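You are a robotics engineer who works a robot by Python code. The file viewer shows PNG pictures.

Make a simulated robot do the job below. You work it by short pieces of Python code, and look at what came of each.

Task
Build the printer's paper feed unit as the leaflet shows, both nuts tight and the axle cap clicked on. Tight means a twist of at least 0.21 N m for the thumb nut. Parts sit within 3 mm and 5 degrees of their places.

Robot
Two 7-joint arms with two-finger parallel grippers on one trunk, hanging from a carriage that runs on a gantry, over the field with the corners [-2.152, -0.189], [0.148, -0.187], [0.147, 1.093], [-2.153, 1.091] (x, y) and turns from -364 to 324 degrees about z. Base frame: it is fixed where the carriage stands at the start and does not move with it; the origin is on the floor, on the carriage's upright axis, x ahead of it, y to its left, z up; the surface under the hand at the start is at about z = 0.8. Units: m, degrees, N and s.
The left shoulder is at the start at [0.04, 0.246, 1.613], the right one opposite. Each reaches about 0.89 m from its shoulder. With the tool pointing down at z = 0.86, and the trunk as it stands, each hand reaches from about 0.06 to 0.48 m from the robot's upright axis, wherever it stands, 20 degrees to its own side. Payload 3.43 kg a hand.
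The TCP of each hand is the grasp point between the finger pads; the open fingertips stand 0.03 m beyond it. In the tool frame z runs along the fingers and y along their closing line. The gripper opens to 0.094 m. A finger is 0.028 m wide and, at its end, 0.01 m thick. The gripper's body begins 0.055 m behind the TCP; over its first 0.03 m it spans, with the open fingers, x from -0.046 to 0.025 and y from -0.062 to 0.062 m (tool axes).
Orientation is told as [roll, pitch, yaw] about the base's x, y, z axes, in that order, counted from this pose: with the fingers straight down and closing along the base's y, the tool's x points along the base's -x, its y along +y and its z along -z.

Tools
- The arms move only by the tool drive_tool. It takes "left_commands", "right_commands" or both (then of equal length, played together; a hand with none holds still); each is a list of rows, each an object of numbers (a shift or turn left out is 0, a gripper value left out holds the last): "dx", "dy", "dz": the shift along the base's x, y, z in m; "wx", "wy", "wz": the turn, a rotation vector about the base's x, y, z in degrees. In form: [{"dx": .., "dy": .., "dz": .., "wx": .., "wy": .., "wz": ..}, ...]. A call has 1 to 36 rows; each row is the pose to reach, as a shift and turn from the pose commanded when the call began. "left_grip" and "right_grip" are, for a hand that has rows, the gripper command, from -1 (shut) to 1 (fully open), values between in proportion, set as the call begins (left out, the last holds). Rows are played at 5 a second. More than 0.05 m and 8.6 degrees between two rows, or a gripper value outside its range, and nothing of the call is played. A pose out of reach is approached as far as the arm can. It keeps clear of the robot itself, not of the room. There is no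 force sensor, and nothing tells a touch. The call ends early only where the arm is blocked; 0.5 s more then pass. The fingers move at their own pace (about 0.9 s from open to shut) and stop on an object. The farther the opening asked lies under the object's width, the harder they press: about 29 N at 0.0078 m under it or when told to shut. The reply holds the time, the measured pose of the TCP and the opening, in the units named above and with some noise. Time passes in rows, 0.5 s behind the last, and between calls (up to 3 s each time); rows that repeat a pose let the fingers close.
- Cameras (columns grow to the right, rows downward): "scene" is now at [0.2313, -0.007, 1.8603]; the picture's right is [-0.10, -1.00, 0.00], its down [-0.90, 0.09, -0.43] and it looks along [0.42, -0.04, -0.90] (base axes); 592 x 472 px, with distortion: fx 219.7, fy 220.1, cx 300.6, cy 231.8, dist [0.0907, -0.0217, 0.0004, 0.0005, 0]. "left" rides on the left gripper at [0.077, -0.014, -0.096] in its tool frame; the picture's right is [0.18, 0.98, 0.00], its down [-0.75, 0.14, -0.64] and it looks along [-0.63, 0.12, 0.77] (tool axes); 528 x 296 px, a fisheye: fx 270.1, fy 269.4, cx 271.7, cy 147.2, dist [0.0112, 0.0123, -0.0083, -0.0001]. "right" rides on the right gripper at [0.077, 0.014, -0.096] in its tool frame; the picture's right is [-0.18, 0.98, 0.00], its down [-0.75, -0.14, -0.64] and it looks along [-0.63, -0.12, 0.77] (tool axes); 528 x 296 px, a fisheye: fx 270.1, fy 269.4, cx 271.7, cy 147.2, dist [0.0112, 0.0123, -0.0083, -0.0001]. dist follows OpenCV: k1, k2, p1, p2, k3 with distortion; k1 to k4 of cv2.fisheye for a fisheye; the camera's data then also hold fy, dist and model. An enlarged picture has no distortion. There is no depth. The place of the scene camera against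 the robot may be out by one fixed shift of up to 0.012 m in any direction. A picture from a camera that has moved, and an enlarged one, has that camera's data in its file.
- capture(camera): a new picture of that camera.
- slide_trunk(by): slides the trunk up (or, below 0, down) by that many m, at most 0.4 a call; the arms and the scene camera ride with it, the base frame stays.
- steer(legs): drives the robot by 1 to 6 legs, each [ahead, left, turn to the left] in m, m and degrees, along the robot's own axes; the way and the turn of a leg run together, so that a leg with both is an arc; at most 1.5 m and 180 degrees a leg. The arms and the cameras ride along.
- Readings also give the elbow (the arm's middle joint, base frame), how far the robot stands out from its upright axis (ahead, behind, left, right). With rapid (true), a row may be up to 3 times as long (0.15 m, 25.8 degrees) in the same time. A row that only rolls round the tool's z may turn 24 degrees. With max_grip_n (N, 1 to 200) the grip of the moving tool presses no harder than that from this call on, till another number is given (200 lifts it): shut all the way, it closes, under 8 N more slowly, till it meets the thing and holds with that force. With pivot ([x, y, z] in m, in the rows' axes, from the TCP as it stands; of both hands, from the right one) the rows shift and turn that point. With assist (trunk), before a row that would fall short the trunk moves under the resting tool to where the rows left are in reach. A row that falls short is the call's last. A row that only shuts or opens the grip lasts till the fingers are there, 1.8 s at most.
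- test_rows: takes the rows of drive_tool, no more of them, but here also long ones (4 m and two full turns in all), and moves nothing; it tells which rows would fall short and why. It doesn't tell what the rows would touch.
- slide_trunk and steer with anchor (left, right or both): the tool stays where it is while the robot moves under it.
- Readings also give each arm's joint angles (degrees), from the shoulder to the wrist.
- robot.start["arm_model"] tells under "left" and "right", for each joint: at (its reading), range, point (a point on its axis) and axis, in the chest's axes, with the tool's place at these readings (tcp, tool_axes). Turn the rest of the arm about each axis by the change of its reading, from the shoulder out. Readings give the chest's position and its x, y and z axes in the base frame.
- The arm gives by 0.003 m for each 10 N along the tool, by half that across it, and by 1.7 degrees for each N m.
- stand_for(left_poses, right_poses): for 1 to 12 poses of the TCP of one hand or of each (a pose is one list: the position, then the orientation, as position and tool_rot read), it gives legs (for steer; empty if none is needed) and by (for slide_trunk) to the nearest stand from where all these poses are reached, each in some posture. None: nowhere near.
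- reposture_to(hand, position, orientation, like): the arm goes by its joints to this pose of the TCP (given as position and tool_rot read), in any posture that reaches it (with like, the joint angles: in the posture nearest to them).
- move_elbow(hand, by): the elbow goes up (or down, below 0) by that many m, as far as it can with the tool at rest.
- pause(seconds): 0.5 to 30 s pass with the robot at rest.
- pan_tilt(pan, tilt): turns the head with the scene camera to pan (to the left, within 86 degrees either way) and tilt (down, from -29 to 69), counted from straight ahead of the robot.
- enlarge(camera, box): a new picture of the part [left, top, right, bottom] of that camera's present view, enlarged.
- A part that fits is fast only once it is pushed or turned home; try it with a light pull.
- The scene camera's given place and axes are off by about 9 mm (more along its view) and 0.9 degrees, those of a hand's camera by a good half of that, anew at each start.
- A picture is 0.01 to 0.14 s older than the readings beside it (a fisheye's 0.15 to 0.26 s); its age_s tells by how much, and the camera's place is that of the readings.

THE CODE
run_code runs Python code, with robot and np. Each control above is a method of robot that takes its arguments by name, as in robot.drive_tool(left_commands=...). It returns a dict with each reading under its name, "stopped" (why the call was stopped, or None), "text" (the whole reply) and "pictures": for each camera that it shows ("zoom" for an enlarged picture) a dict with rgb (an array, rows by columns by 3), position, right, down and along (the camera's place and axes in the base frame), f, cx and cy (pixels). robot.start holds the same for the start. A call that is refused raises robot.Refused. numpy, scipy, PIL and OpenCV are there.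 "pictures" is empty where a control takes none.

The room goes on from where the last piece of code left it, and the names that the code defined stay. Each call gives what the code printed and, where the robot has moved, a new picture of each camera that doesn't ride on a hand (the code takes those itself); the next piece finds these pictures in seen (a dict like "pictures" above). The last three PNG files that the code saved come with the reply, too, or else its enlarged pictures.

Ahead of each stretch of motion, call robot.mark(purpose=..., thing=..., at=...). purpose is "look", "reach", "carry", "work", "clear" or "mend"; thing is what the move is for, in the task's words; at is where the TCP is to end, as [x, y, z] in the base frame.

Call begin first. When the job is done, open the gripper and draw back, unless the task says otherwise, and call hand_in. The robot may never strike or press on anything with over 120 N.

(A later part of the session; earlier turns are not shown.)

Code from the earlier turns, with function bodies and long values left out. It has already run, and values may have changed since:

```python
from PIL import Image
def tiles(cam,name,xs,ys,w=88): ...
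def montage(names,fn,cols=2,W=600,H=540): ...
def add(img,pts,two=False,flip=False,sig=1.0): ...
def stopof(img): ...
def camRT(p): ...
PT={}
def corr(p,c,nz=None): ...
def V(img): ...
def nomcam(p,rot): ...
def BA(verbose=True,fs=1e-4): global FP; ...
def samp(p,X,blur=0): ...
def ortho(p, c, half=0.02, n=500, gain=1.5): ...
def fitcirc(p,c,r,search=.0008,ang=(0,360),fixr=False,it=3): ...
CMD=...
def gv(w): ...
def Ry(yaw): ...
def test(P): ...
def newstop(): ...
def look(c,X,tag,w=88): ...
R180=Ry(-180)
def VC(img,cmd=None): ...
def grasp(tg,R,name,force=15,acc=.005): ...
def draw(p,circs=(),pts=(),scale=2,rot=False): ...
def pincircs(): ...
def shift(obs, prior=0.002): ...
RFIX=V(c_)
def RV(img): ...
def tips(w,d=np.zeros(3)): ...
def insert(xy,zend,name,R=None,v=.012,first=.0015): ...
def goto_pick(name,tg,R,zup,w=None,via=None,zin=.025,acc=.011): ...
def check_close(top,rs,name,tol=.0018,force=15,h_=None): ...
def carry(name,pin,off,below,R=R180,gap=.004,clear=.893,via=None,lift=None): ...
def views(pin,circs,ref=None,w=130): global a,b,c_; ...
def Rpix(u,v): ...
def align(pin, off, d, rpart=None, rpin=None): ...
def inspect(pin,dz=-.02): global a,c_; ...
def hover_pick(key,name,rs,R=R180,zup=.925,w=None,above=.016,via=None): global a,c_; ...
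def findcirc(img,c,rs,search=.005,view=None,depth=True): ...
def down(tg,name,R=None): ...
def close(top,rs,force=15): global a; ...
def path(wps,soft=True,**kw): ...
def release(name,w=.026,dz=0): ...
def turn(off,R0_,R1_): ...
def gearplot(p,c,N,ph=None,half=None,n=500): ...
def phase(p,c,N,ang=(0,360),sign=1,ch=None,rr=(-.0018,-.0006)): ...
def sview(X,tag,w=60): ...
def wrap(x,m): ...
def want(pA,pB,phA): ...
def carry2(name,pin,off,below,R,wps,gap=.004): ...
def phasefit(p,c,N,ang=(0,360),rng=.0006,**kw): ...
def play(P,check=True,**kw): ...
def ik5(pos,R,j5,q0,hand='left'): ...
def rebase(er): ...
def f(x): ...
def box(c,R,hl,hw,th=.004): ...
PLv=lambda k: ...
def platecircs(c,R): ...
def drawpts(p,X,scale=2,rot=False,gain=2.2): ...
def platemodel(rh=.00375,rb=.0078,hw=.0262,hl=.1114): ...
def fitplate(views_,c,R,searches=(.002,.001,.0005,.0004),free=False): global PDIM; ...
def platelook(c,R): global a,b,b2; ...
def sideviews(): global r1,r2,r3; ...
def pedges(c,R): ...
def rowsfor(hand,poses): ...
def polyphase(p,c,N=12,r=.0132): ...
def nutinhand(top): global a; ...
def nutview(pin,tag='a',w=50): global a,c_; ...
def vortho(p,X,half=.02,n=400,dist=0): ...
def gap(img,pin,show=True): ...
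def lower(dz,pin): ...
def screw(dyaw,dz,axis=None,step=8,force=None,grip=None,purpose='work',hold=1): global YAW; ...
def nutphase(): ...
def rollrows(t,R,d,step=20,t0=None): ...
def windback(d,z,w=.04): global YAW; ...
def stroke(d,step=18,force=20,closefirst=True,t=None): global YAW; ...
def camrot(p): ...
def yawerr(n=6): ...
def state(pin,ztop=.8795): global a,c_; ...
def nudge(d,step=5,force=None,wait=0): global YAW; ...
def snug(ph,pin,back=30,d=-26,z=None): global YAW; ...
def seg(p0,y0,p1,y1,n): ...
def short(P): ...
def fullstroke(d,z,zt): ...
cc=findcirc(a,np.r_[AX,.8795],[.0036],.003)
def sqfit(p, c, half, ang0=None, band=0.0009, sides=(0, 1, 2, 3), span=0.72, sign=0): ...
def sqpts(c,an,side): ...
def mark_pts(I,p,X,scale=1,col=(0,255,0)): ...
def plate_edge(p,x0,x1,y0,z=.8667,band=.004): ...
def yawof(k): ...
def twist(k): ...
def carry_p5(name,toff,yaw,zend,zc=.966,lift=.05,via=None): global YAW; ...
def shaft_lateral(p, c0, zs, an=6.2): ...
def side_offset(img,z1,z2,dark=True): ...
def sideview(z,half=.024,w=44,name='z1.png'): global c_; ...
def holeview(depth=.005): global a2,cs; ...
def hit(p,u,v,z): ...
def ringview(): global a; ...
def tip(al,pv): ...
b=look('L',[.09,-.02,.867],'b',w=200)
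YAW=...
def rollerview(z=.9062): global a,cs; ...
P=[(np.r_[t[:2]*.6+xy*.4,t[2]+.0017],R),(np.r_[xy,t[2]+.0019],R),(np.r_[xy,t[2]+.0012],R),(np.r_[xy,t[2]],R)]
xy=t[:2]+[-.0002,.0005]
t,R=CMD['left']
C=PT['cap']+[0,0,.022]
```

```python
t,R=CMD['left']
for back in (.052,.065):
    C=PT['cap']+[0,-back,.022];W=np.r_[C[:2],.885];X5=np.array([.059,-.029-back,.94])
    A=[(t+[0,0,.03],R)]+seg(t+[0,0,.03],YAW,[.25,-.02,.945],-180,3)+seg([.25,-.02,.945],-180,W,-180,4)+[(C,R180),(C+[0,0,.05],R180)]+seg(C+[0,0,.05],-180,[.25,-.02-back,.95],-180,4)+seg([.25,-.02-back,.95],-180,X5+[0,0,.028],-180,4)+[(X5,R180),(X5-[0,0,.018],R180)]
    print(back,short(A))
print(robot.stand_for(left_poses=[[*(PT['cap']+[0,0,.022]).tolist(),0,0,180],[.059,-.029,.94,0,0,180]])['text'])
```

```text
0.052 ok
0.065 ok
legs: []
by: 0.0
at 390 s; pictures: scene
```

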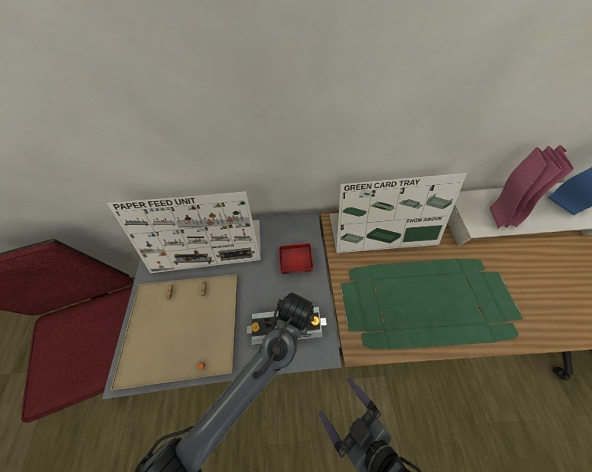

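```python
t,R=CMD['left'];back=.06;W=np.array([PT['cap'][0],PT['cap'][1]-back-.001,.875])
wps=[(t+[0,0,.034],R),([.25,-.02,.945],R180),(W+[0,0,.015],R180),(W,R180)]
P=path(wps,v=.044,acc=.011,rad=.02);print(len(P),short(P))
if short(P)=='ok':
    release('grey roller',.038)
    robot.mark(purpose='reach',thing='axle cap',at=(W+[0,back,0]).tolist());r0=play(P,grip=gv(.034));YAW=-180
    r=robot.steer(legs=[[-back,0,0]]);print(r['text'])
```

```text
14 ok
t 394.1 rows 14 cmd [0.3788 0.0072 0.875 ] err mm [0.7 1.4 0. ] deg [-0.2  0.2  0. ] w 0.0335 q [-24.1, -6.5, 12.2, 112.7, 15.9, -87.5, -120.1] [130.0, -340.0]
time: 395.5
left_position: [0.3792, 0.0668, 0.8761]
left_tool_rot: [0.2, -0.2, 179.9]
left_gripper_width: 0.0335
left_joint angles: [-24.2, -6.5, 12.1, 112.7, 15.9, -87.5, -120.0]
left_elbow: [0.2718, 0.4086, 1.1113]
right_position: [-0.0414, 0.2454, 0.9426]
right_tool_rot: [0.4, -46.9, -55.9]
right_gripper_width: 0.0941
right_joint angles: [-53.2, 40.3, -49.2, 125.9, 31.7, -11.8, -6.9]
right_elbow: [-0.3916, 0.4989, 1.2527]
trunk travel left (down, up): [-0.585, 0.196]
robot x, y, heading: [0.0584, 0.3363, -89.5]
stands out: [0.324, 0.246, 0.423, 0.528]
chest position: [0.0591, 0.3364, 1.4325]
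chest axes: [[0.0068, -1.0, 0.0002], [1.0, 0.0068, 0.0], [0.0, 0.0002, 1.0]]
head pan, tilt: [-5.6, 64.8]
at 396 s; pictures: scene
```

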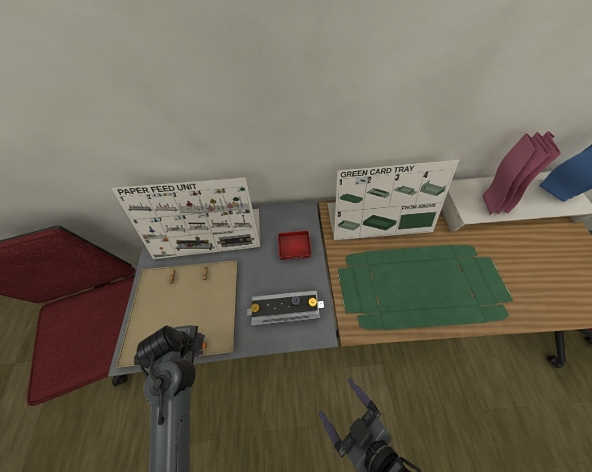

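```python
dB=np.array(r['chest position'])-np.array(r0['chest position']);print(dB,r0['chest axes'],np.array(r['left_position'])-np.array(r0['left_position']),np.array(r['right_position'])-np.array(r0['right_position']))
dB=np.array([-.0003,.0582,0]);CMD['left']=(CMD['left'][0]+dB,CMD['left'][1]);ST=(.0591,.3364,-89.55,1.4325)
if 'right' in CMD: CMD['right']=(CMD['right'][0]+dB,CMD['right'][1])
s=newstop();a=look('L',PT['cap'],'a',w=70);sideview(.892,half=.028,w=56)
c=findcirc(a,PT['cap']-[0,0,.001],[.009]);print((c-PT['cap'])*1000)
Image.fromarray(draw(VC(a),[(c,.009),(c-[0,0,.0114],.009)],scale=2)).save('z0.png')
```

```text
[-0.0002  0.0581  0.0013] [[0.0085, -1.0, 0.0001], [1.0, 0.0085, 0.0], [0.0, 0.0001, 1.0]] [-0.0003  0.0582  0.0011] [-0.0016  0.0588  0.0005]
  circ [0.3781 0.0669 0.8171] D 17.73 q 0.65
  by size [0.377  0.0668 0.8148]
[-0.6735 -1.2833 -1.    ]
at 396 s; pictures: z1.png, z0.png
```

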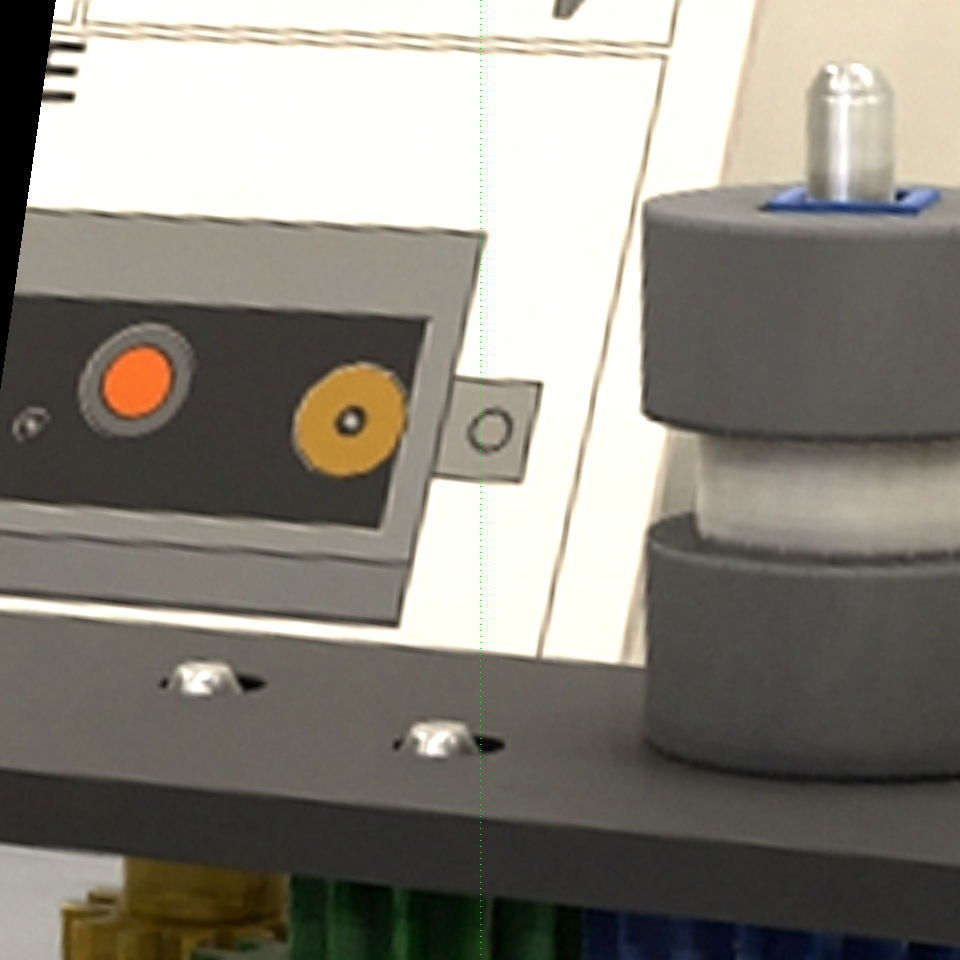

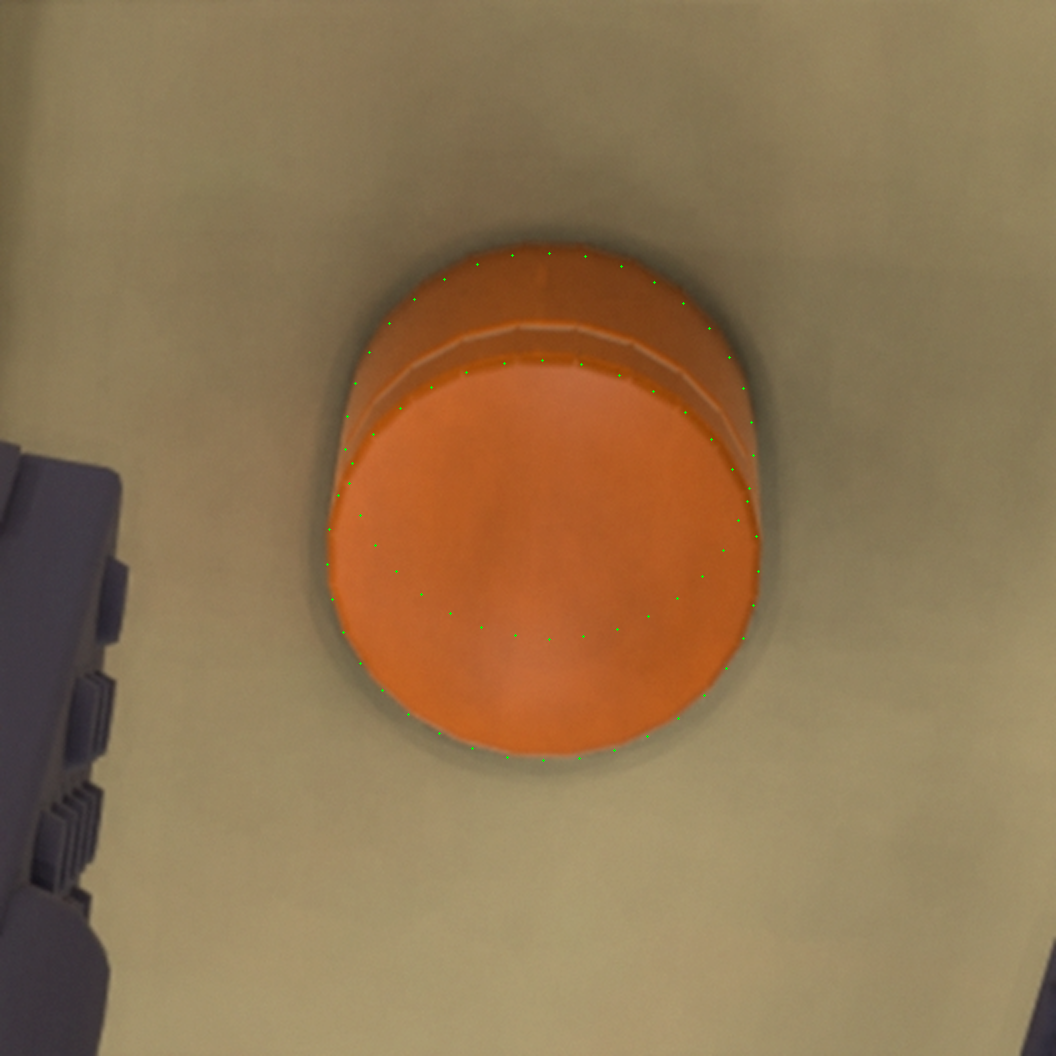

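```python
RFIX=dict(RFIX);RFIX['position']=np.array(RFIX['position'])+dB
down([.3784,.0669,.8395],'axle cap')
off=check_close(.8178,[.0088],'axle cap',force=200)
s=newstop();sideview(.9062);print(off)
```

```text
t 397.2 rows 8 cmd [0.3784 0.0669 0.8395] err mm [0.9 1.6 1.5] deg [-0.2  0.2 -0.1] w 0.0335 q [-22.8, -8.5, 14.4, 106.5, 14.2, -82.0, -121.1] [180.0, -60.0]
  circ [0.3782 0.0677 0.8178] D 17.47 q 0.49
  by size [0.3777 0.0676 0.817 ]
before [ -0.23   0.75 -21.7 ]
t 398.2 rows 1 cmd [0.3784 0.0669 0.8395] err mm [0.9 1.7 1.6] deg [-0.2  0.2 -0.1] w 0.0171 q [-22.8, -8.5, 14.4, 106.5, 14.2, -82.0, -121.1] [180.0, -60.0]
  circ [0.3783 0.0668 0.8178] D 17.26 q 0.54
  by size [0.377  0.0666 0.8156]
held [ -0.06  -0.05 -21.7 ]
[-0.0001 -0.0001 -0.0217]
at 398 s; pictures: scene, z0.png, z1.png
```

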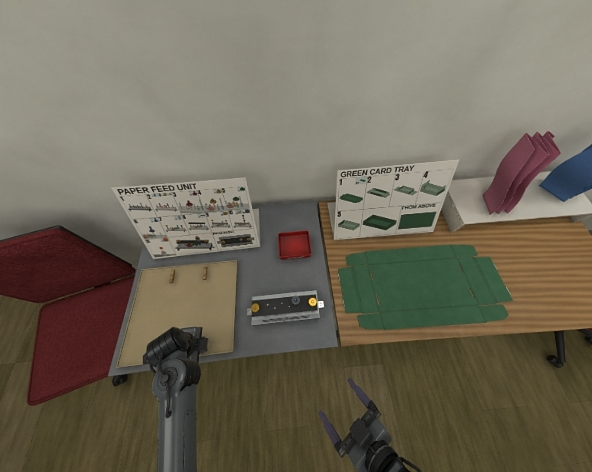

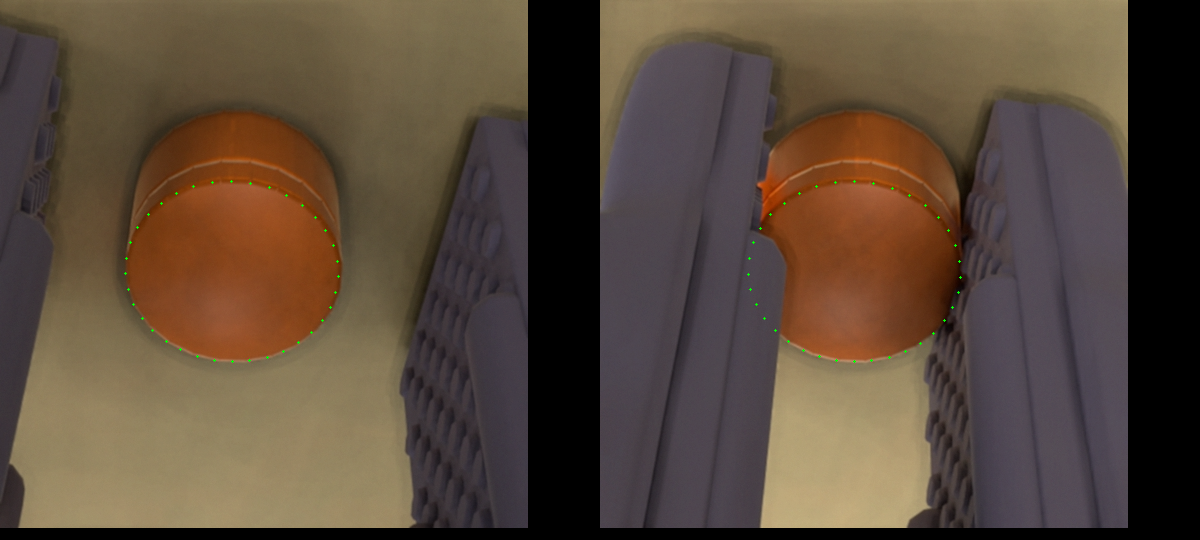

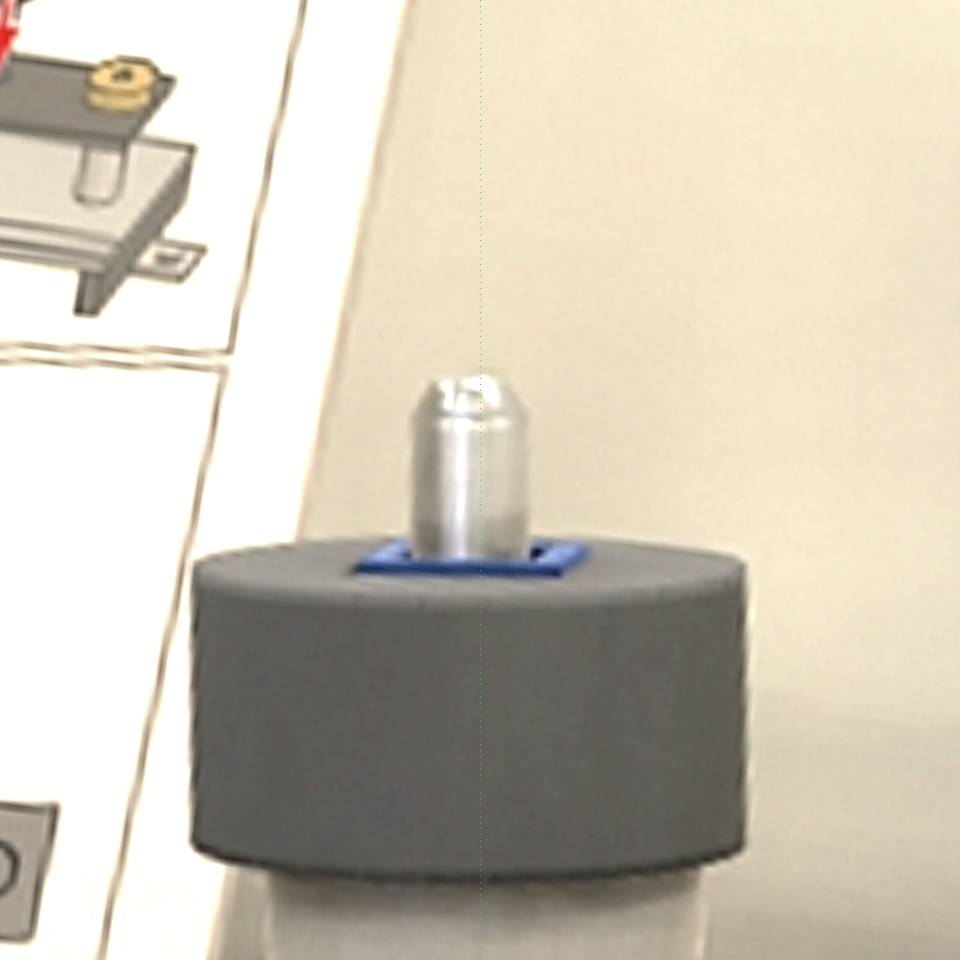

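```python
t,R=CMD['left'];off=np.array([0,0,-.0217]);tg=np.array([.0592,-.0293,.9476])
wps=[(t+[0,-.002,.045],R),([.24,-.005,.95],R),([tg[0],tg[1],.972],R),(tg+[0,0,.012],R),(tg,R)]
P=path(wps,acc=.007,rad=.016);print(len(P),short(P),[p.round(4).tolist() for p,_ in P[-7:]])
def capview():
    global a,b,cc
    s=newstop();sideview(.9102,half=.02,w=34);t=CMD['left'][0]
    a=look('L',t+off-[0,0,.018],'a',w=84);p=VC(a);cc=findcirc(a,t+off,[.0087],.0015);print((cc-t)*1000)
    I=draw(p,[(cc,.0087),(cc-[0,0,.012],.009),(np.r_[cc[:2],.9018],.0139)],scale=2);I=mark_pts(I,p,sqpts(np.r_[cc[:2],.9023],12.8,.01),2,(255,0,0));Image.fromarray(np.clip(I*1.3,0,255).astype(np.uint8)).save('z0.png')
if short(P)=='ok':
    robot.mark(purpose='carry',thing='axle cap',at=tg.tolist());play(P,hold=2);capview()
```

```text
18 ok [[0.1159, -0.0217, 0.9651], [0.0883, -0.0254, 0.9685], [0.0667, -0.0283, 0.9705], [0.0592, -0.0293, 0.9601], [0.0592, -0.0293, 0.9507], [0.0592, -0.0293, 0.9484], [0.0592, -0.0293, 0.9476]]
t 402.7 rows 20 cmd [ 0.0592 -0.0293  0.9476] err mm [-0.1  1.2  1.1] deg [-0.2  0.2 -0.1] w 0.017 q [4.6, 0.5, -43.3, 98.6, 17.0, -101.9, -63.9] [140.0, -30.0]
  circ [ 0.0591 -0.0293  0.9259] D 17.92 q 0.56
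  by size [ 0.0611 -0.029   0.9291]
[ -0.0952   0.0206 -21.7   ]
at 403 s; pictures: scene, z1.png, z0.png
```

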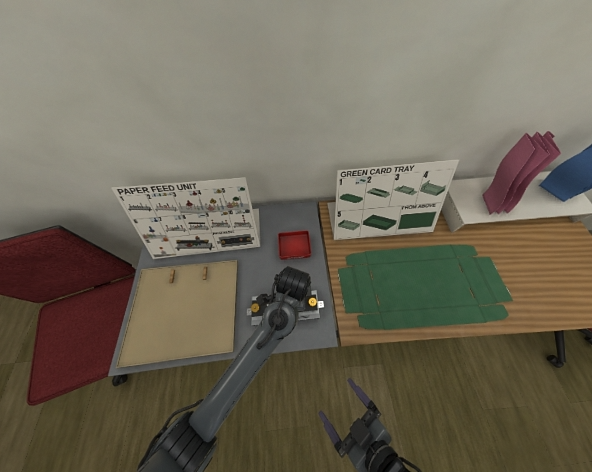

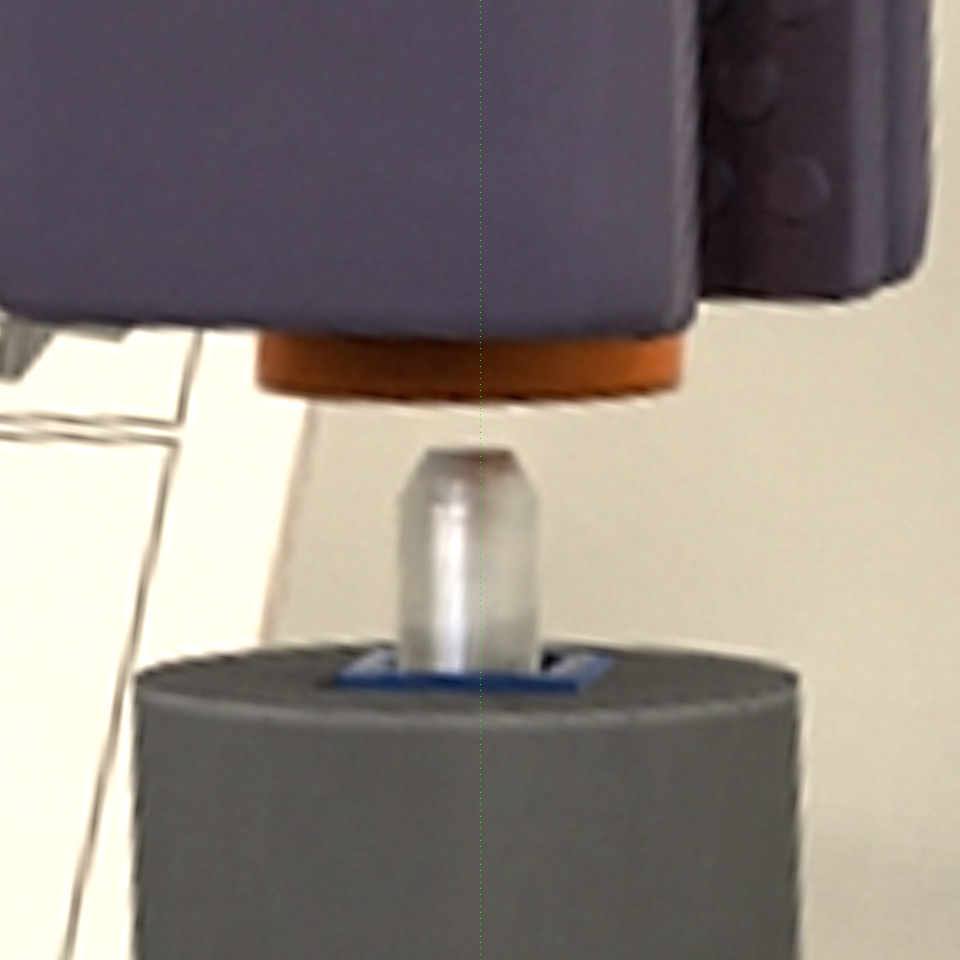

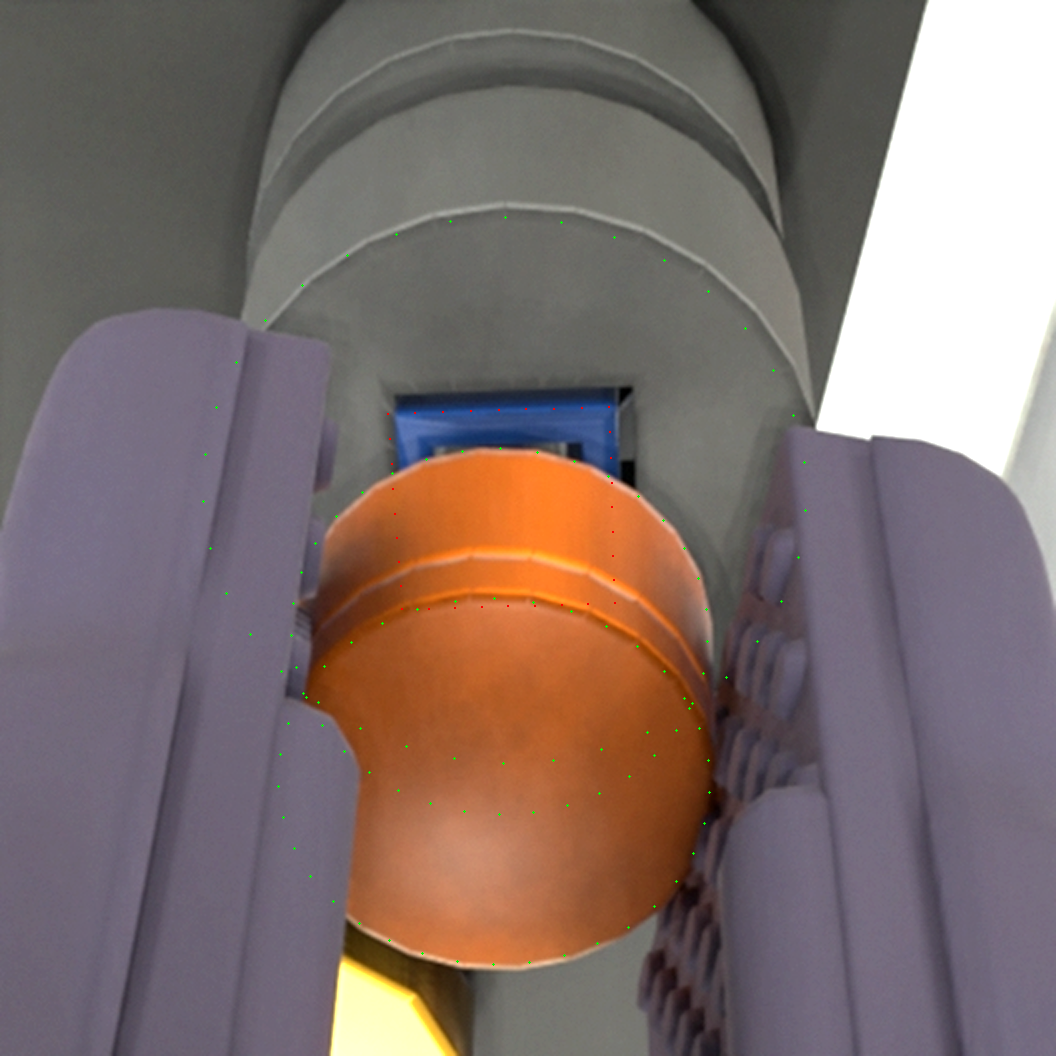

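```python
t,R=CMD['left'];xy=t[:2]+[.0001,-.0004]
robot.mark(purpose='carry',thing='axle cap',at=[*xy.tolist(),float(t[2]-.0064)])
play([(np.r_[xy,t[2]-d_],R) for d_ in (.0012,.0028,.0046,.0064)],hold=1);capview()
```

```text
t 403.8 rows 5 cmd [ 0.0593 -0.0297  0.9412] err mm [-0.2  1.6  1.3] deg [-0.2  0.2 -0.1] w 0.017 q [4.3, 0.4, -43.0, 97.7, 16.8, -100.9, -64.1] [150.0, -40.0]
  circ [ 0.0593 -0.0296  0.9195] D 17.89 q 0.56
  by size [ 0.0612 -0.0293  0.9225]
[ -0.0415   0.0882 -21.7   ]
at 404 s; pictures: scene, z1.png, z0.png
```

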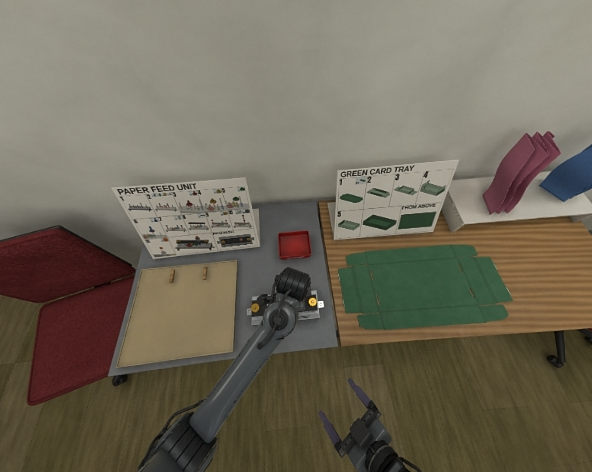

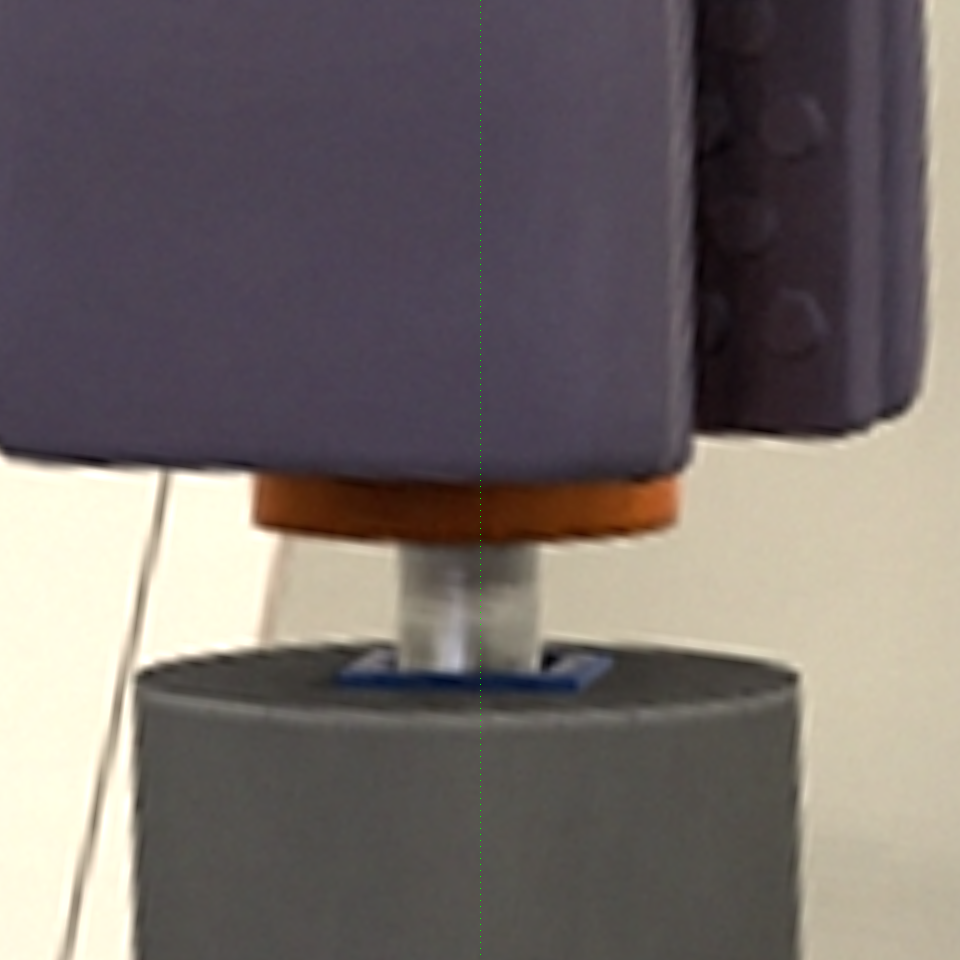

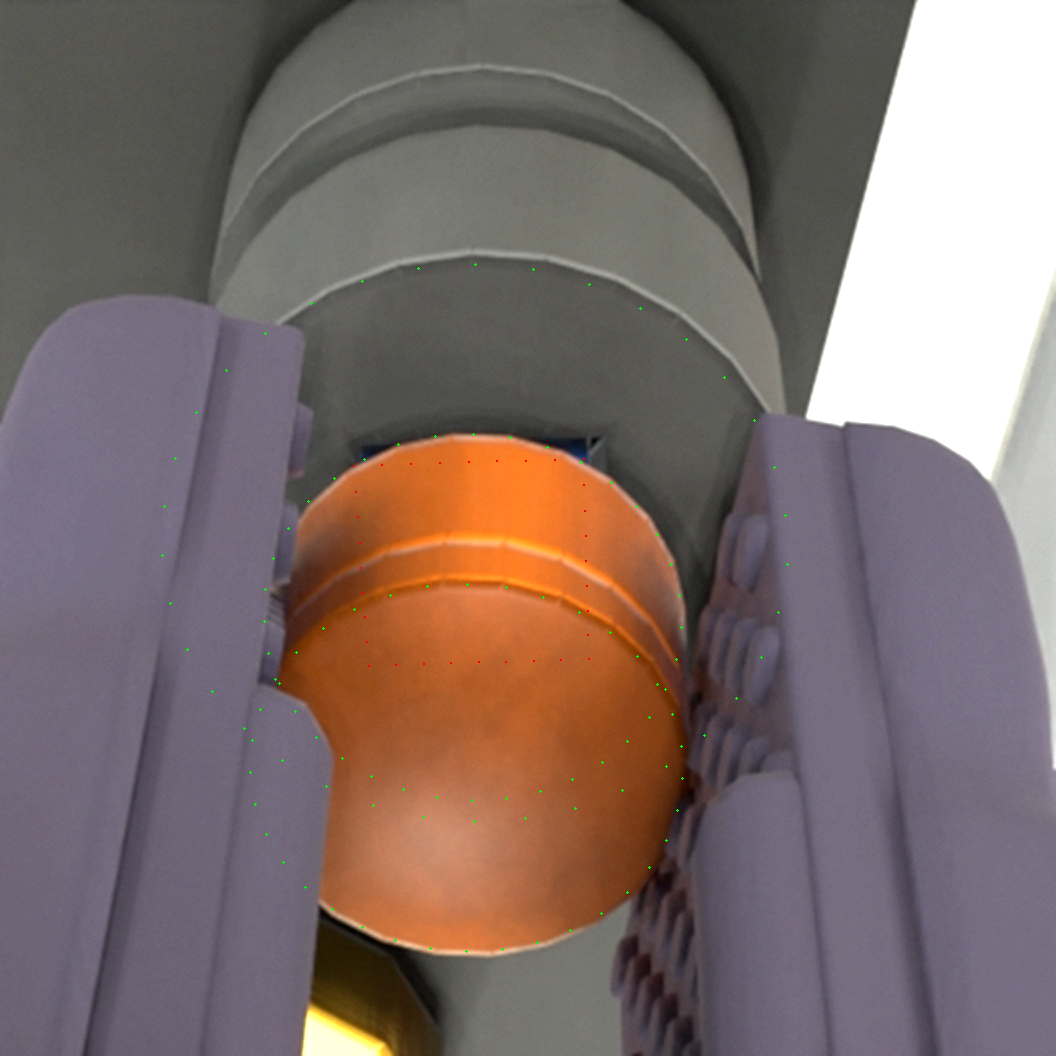

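```python
t,R=CMD['left'];ZSEAT=t[2]-.006
robot.mark(purpose='work',thing='axle cap',at=[float(t[0]),float(t[1]),float(ZSEAT)])
play([(t-[0,0,d_],R) for d_ in (.002,.004,.006,.008,.010,.012)],hold=2);capview()
```

```text
t 405.5 rows 8 cmd [ 0.0593 -0.0297  0.9292] err mm [-1.4  2.   7.8] deg [ 0.1  0.2 -0.2] w 0.017 q [4.1, 0.0, -42.6, 97.0, 16.6, -100.3, -64.4] [150.0, -50.0]
  circ [ 0.0592 -0.0296  0.9075] D 17.88 q 0.4
  by size [ 0.0611 -0.0294  0.9104]
[ -0.0757   0.0772 -21.7   ]
at 406 s; pictures: scene, z1.png, z0.png
```

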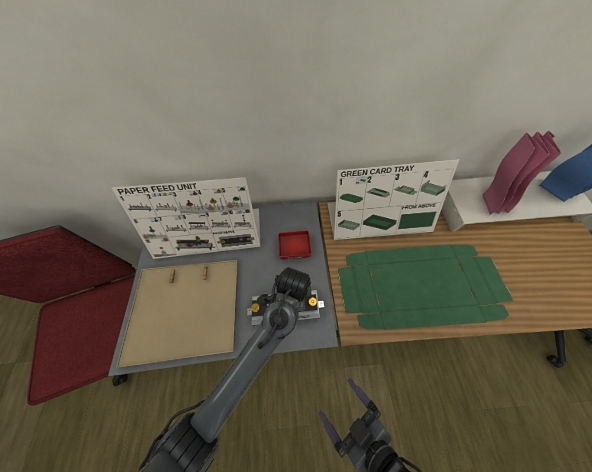

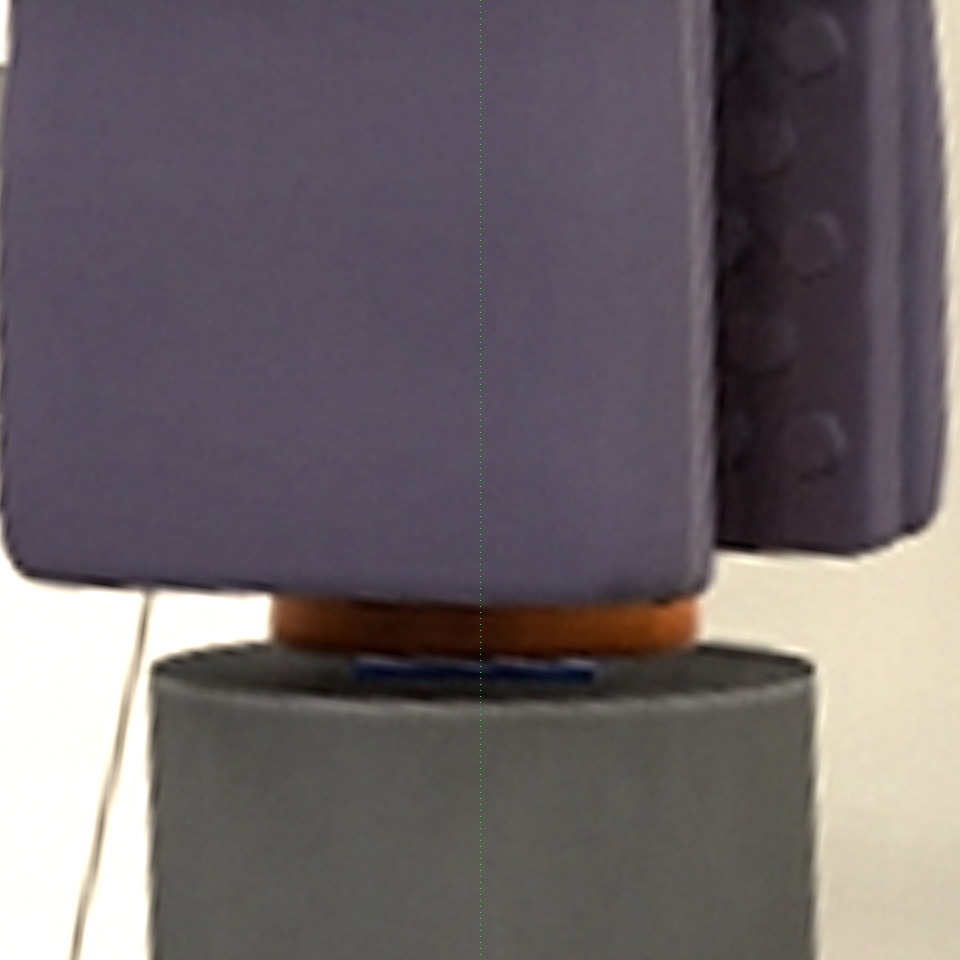

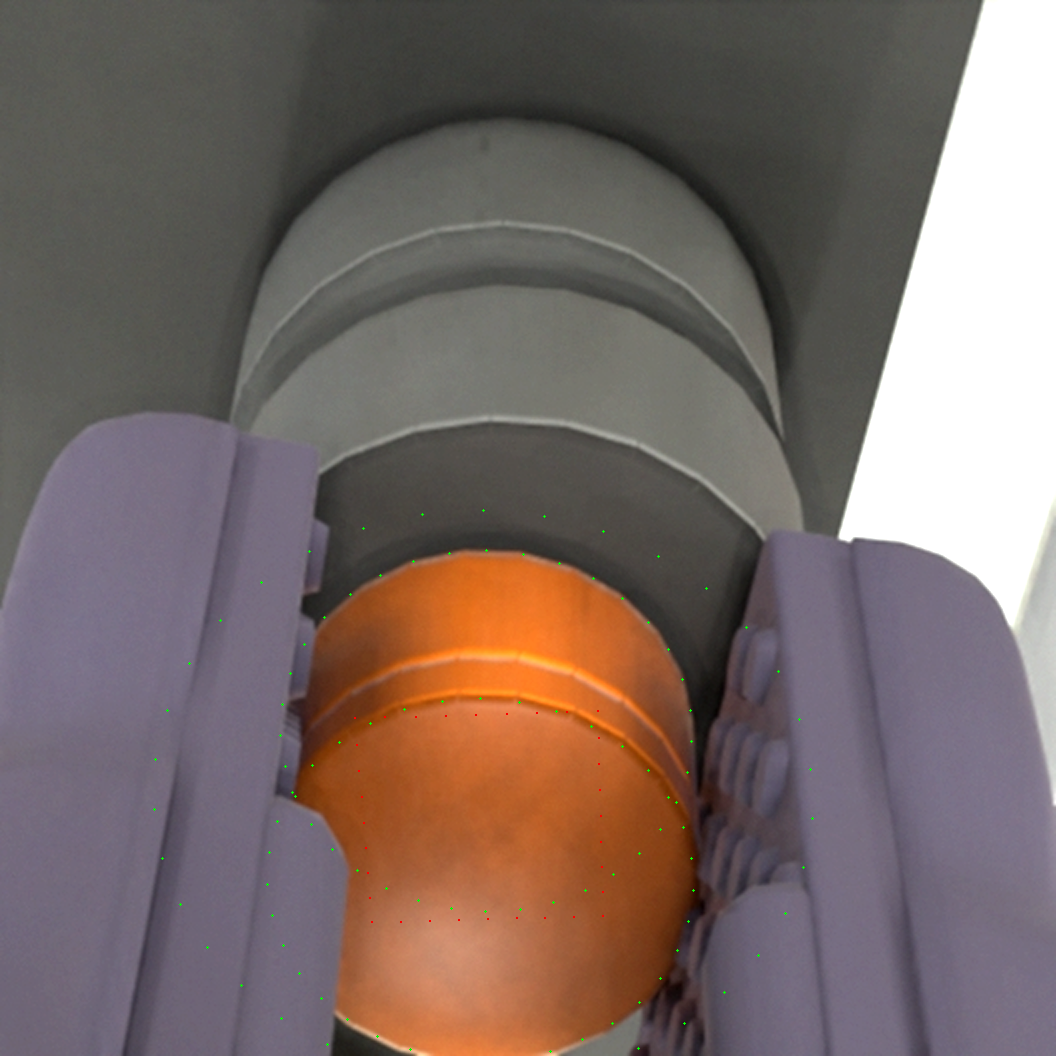

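```python
t,R=CMD['left']
play([(t-[0,0,d_],R) for d_ in (.0018,.0035)],hold=2);capview()
```

```text
t 406.4 rows 4 cmd [ 0.0593 -0.0297  0.9257] err mm [-0.1  0.8 10.5] deg [ 0.   0.2 -0.2] w 0.0171 q [4.0, -0.1, -42.5, 96.7, 16.5, -100.0, -64.4] [150.0, -280.0]
  circ [ 0.06   -0.0295  0.904 ] D 18.15 q 0.29
  by size [ 0.0628 -0.029   0.9085]
[  0.6977   0.2495 -21.7   ]
at 406 s; pictures: scene, z1.png, z0.png
```

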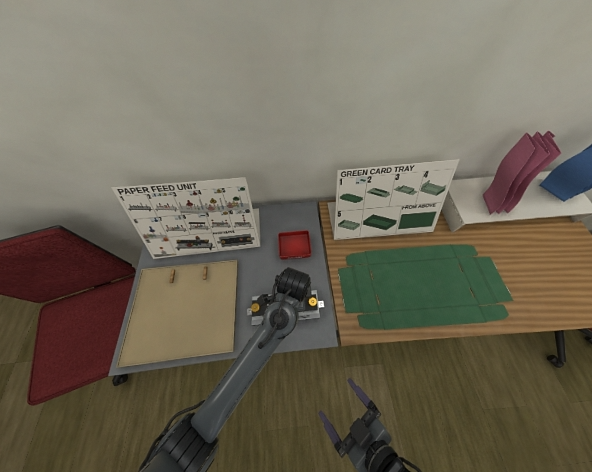

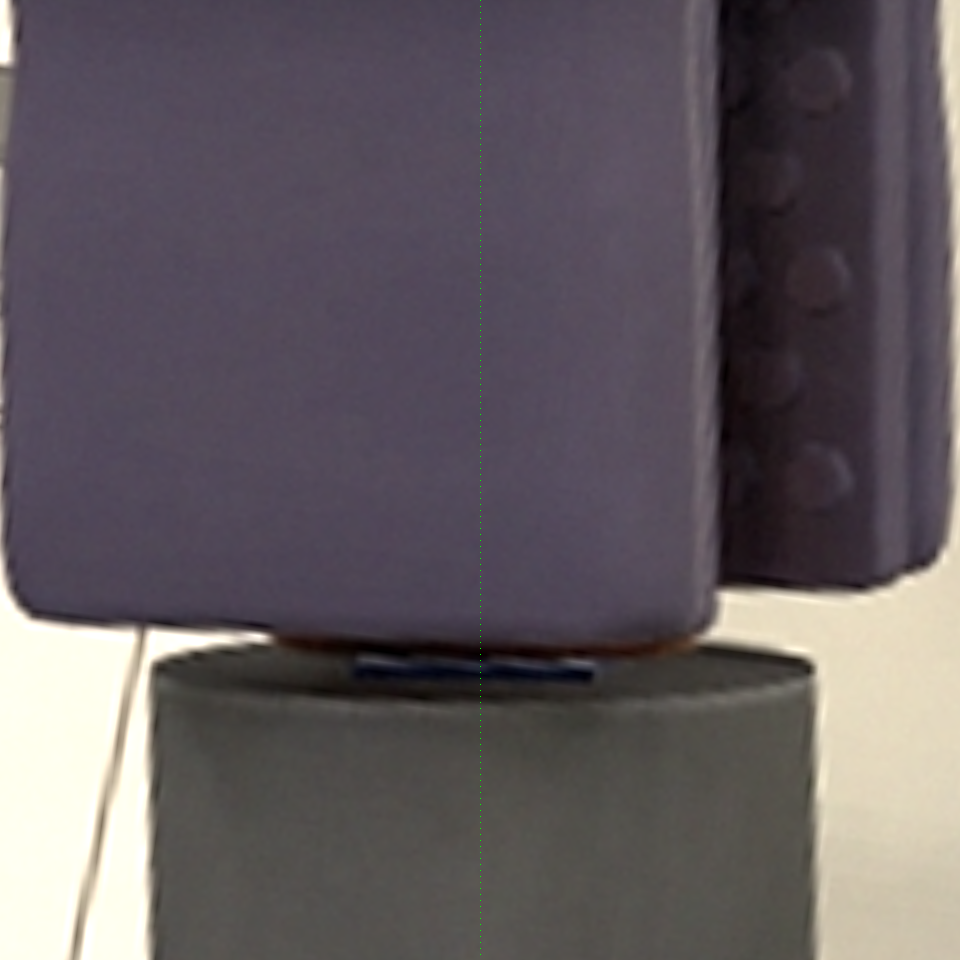

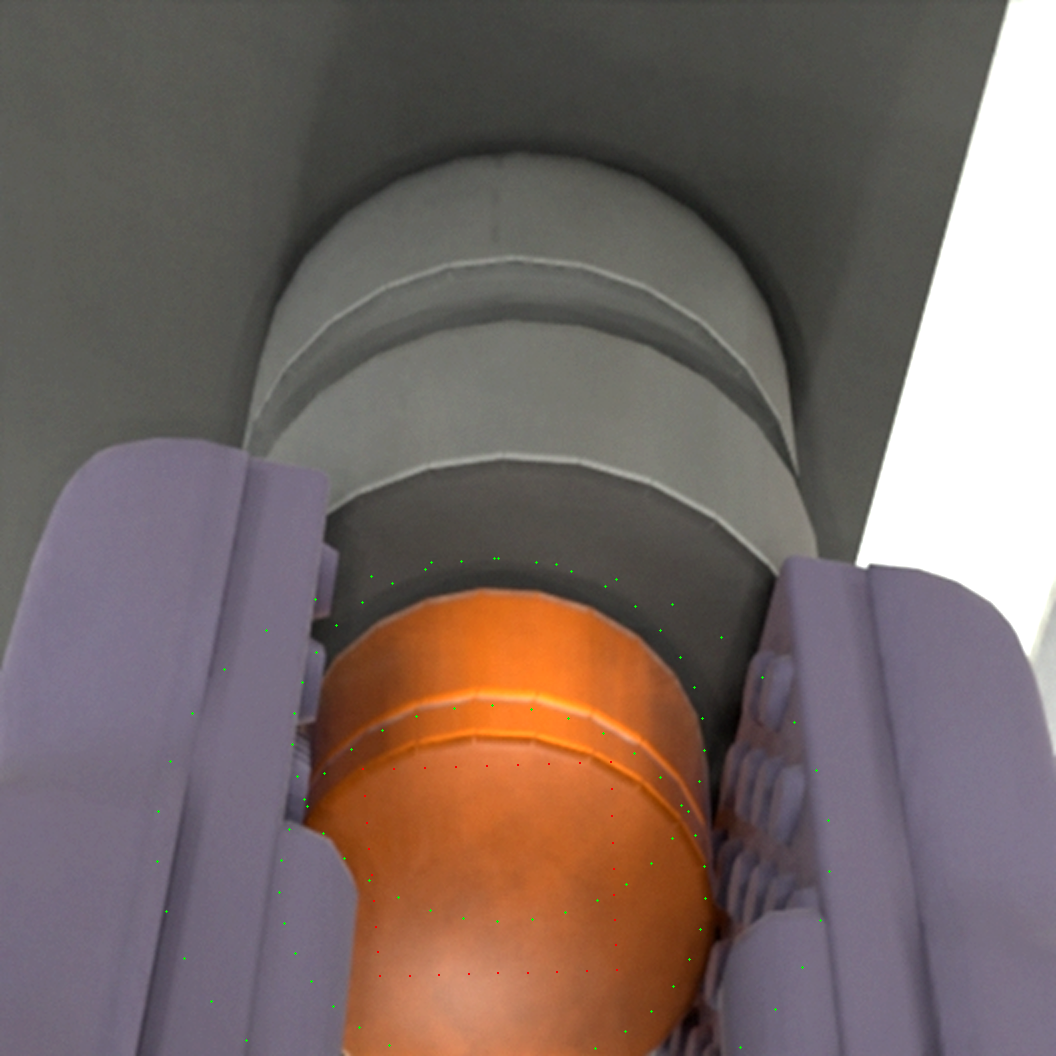

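```python
t,R=CMD['left'];zp=.9368
robot.mark(purpose='work',thing='axle cap',at=[float(t[0]),float(t[1]),zp])
play([(np.r_[t[:2],z],R) for z in (.929,.9325,.935,zp)],hold=2);capview()
```

```text
t 407.7 rows 6 cmd [ 0.0593 -0.0297  0.9368] err mm [-0.1  0.9 -0.6] deg [-0.2  0.1 -0.1] w 0.017 q [4.0, 0.2, -42.7, 97.0, 16.5, -99.9, -64.1] [150.0, -40.0]
  circ [ 0.0583 -0.0298  0.9151] D 18.22 q 0.47
  by size [ 0.0615 -0.0293  0.9201]
[ -0.9681  -0.0938 -21.7   ]
at 408 s; pictures: scene, z1.png, z0.png
```

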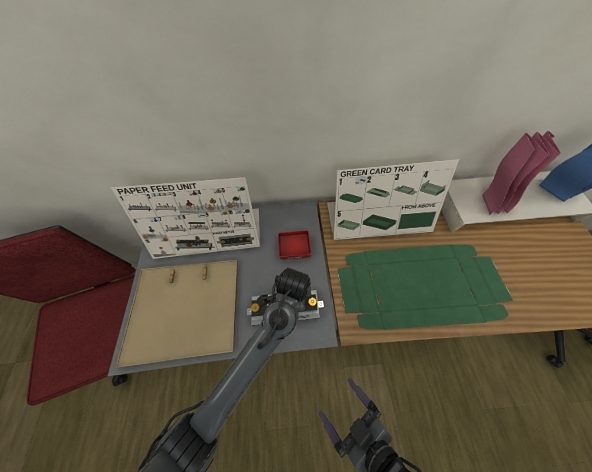

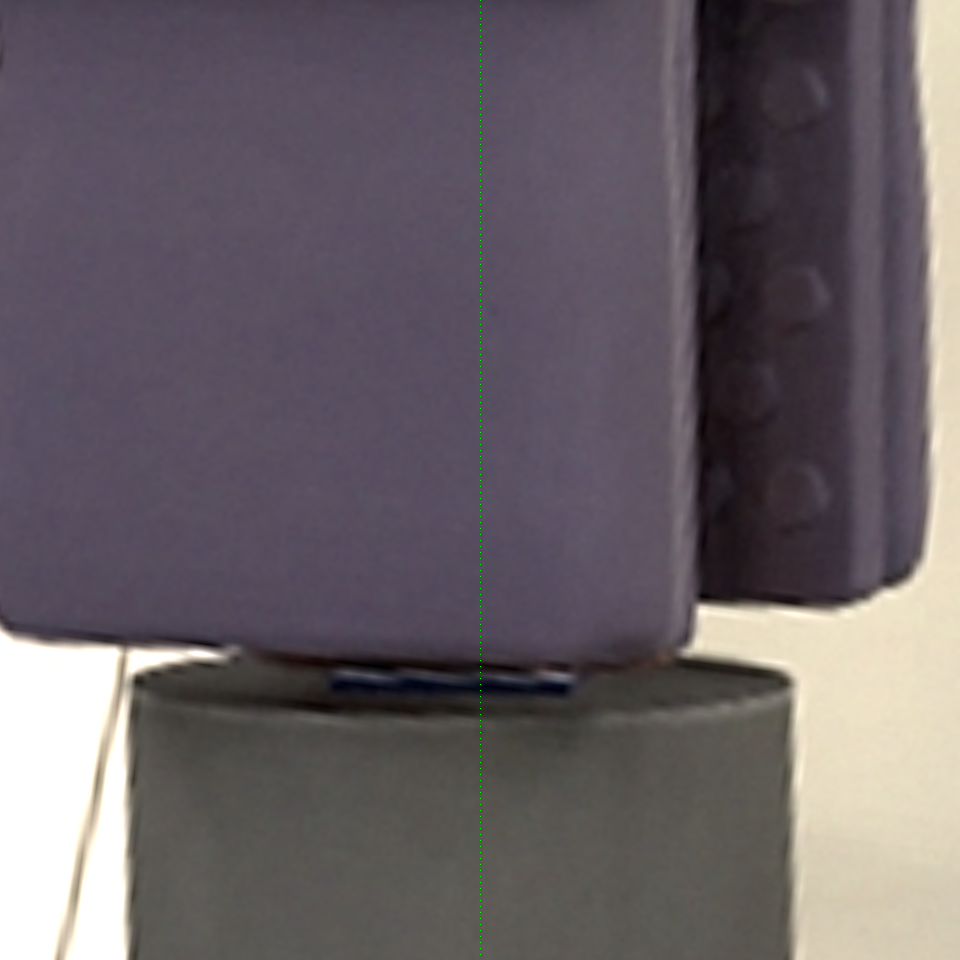

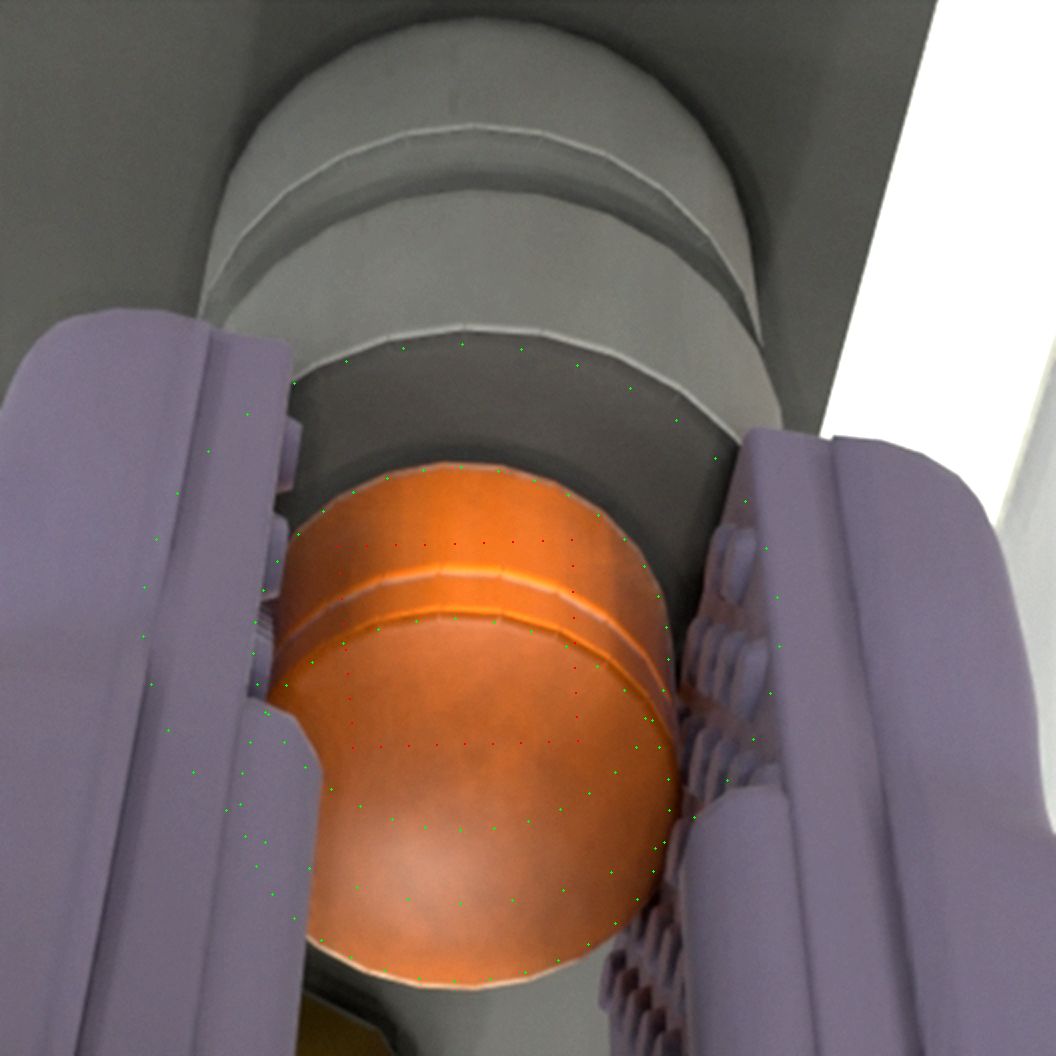

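```python
t,R=CMD['left'];E=np.array([.26,.03,1.0])
release('axle cap',.04,dz=.002)
t,R=CMD['left'];P=path([(t+[0,0,.035],R),(E,R)],v=.04,acc=.011,rad=.025);print(short(P))
robot.mark(purpose='clear',thing='axle cap',at=E.tolist());play(P,grip=1,hold=1)
s=newstop();sideview(.897,half=.034,w=60,name='z0.png')
c_=look('R',[.1,-.022,.86],'w',w=190);Image.fromarray(draw(RV(c_),rot=True,scale=2)).save('z1.png')
nm=look('S',[.1,-.022,.86],'u',w=100);Image.fromarray(draw(V(nm),scale=2)).save('z2.png')
```

```text
ok
t 410.9 rows 12 cmd [0.26 0.03 1.  ] err mm [0.3 1.7 0.3] deg [-0.3  0.1 -0.1] w 0.0938 q [-15.6, 14.3, -20.2, 127.8, 23.6, -109.3, -89.4] [90.0, -40.0]
at 411 s; pictures: scene, z0.png, z1.png, z2.png
```

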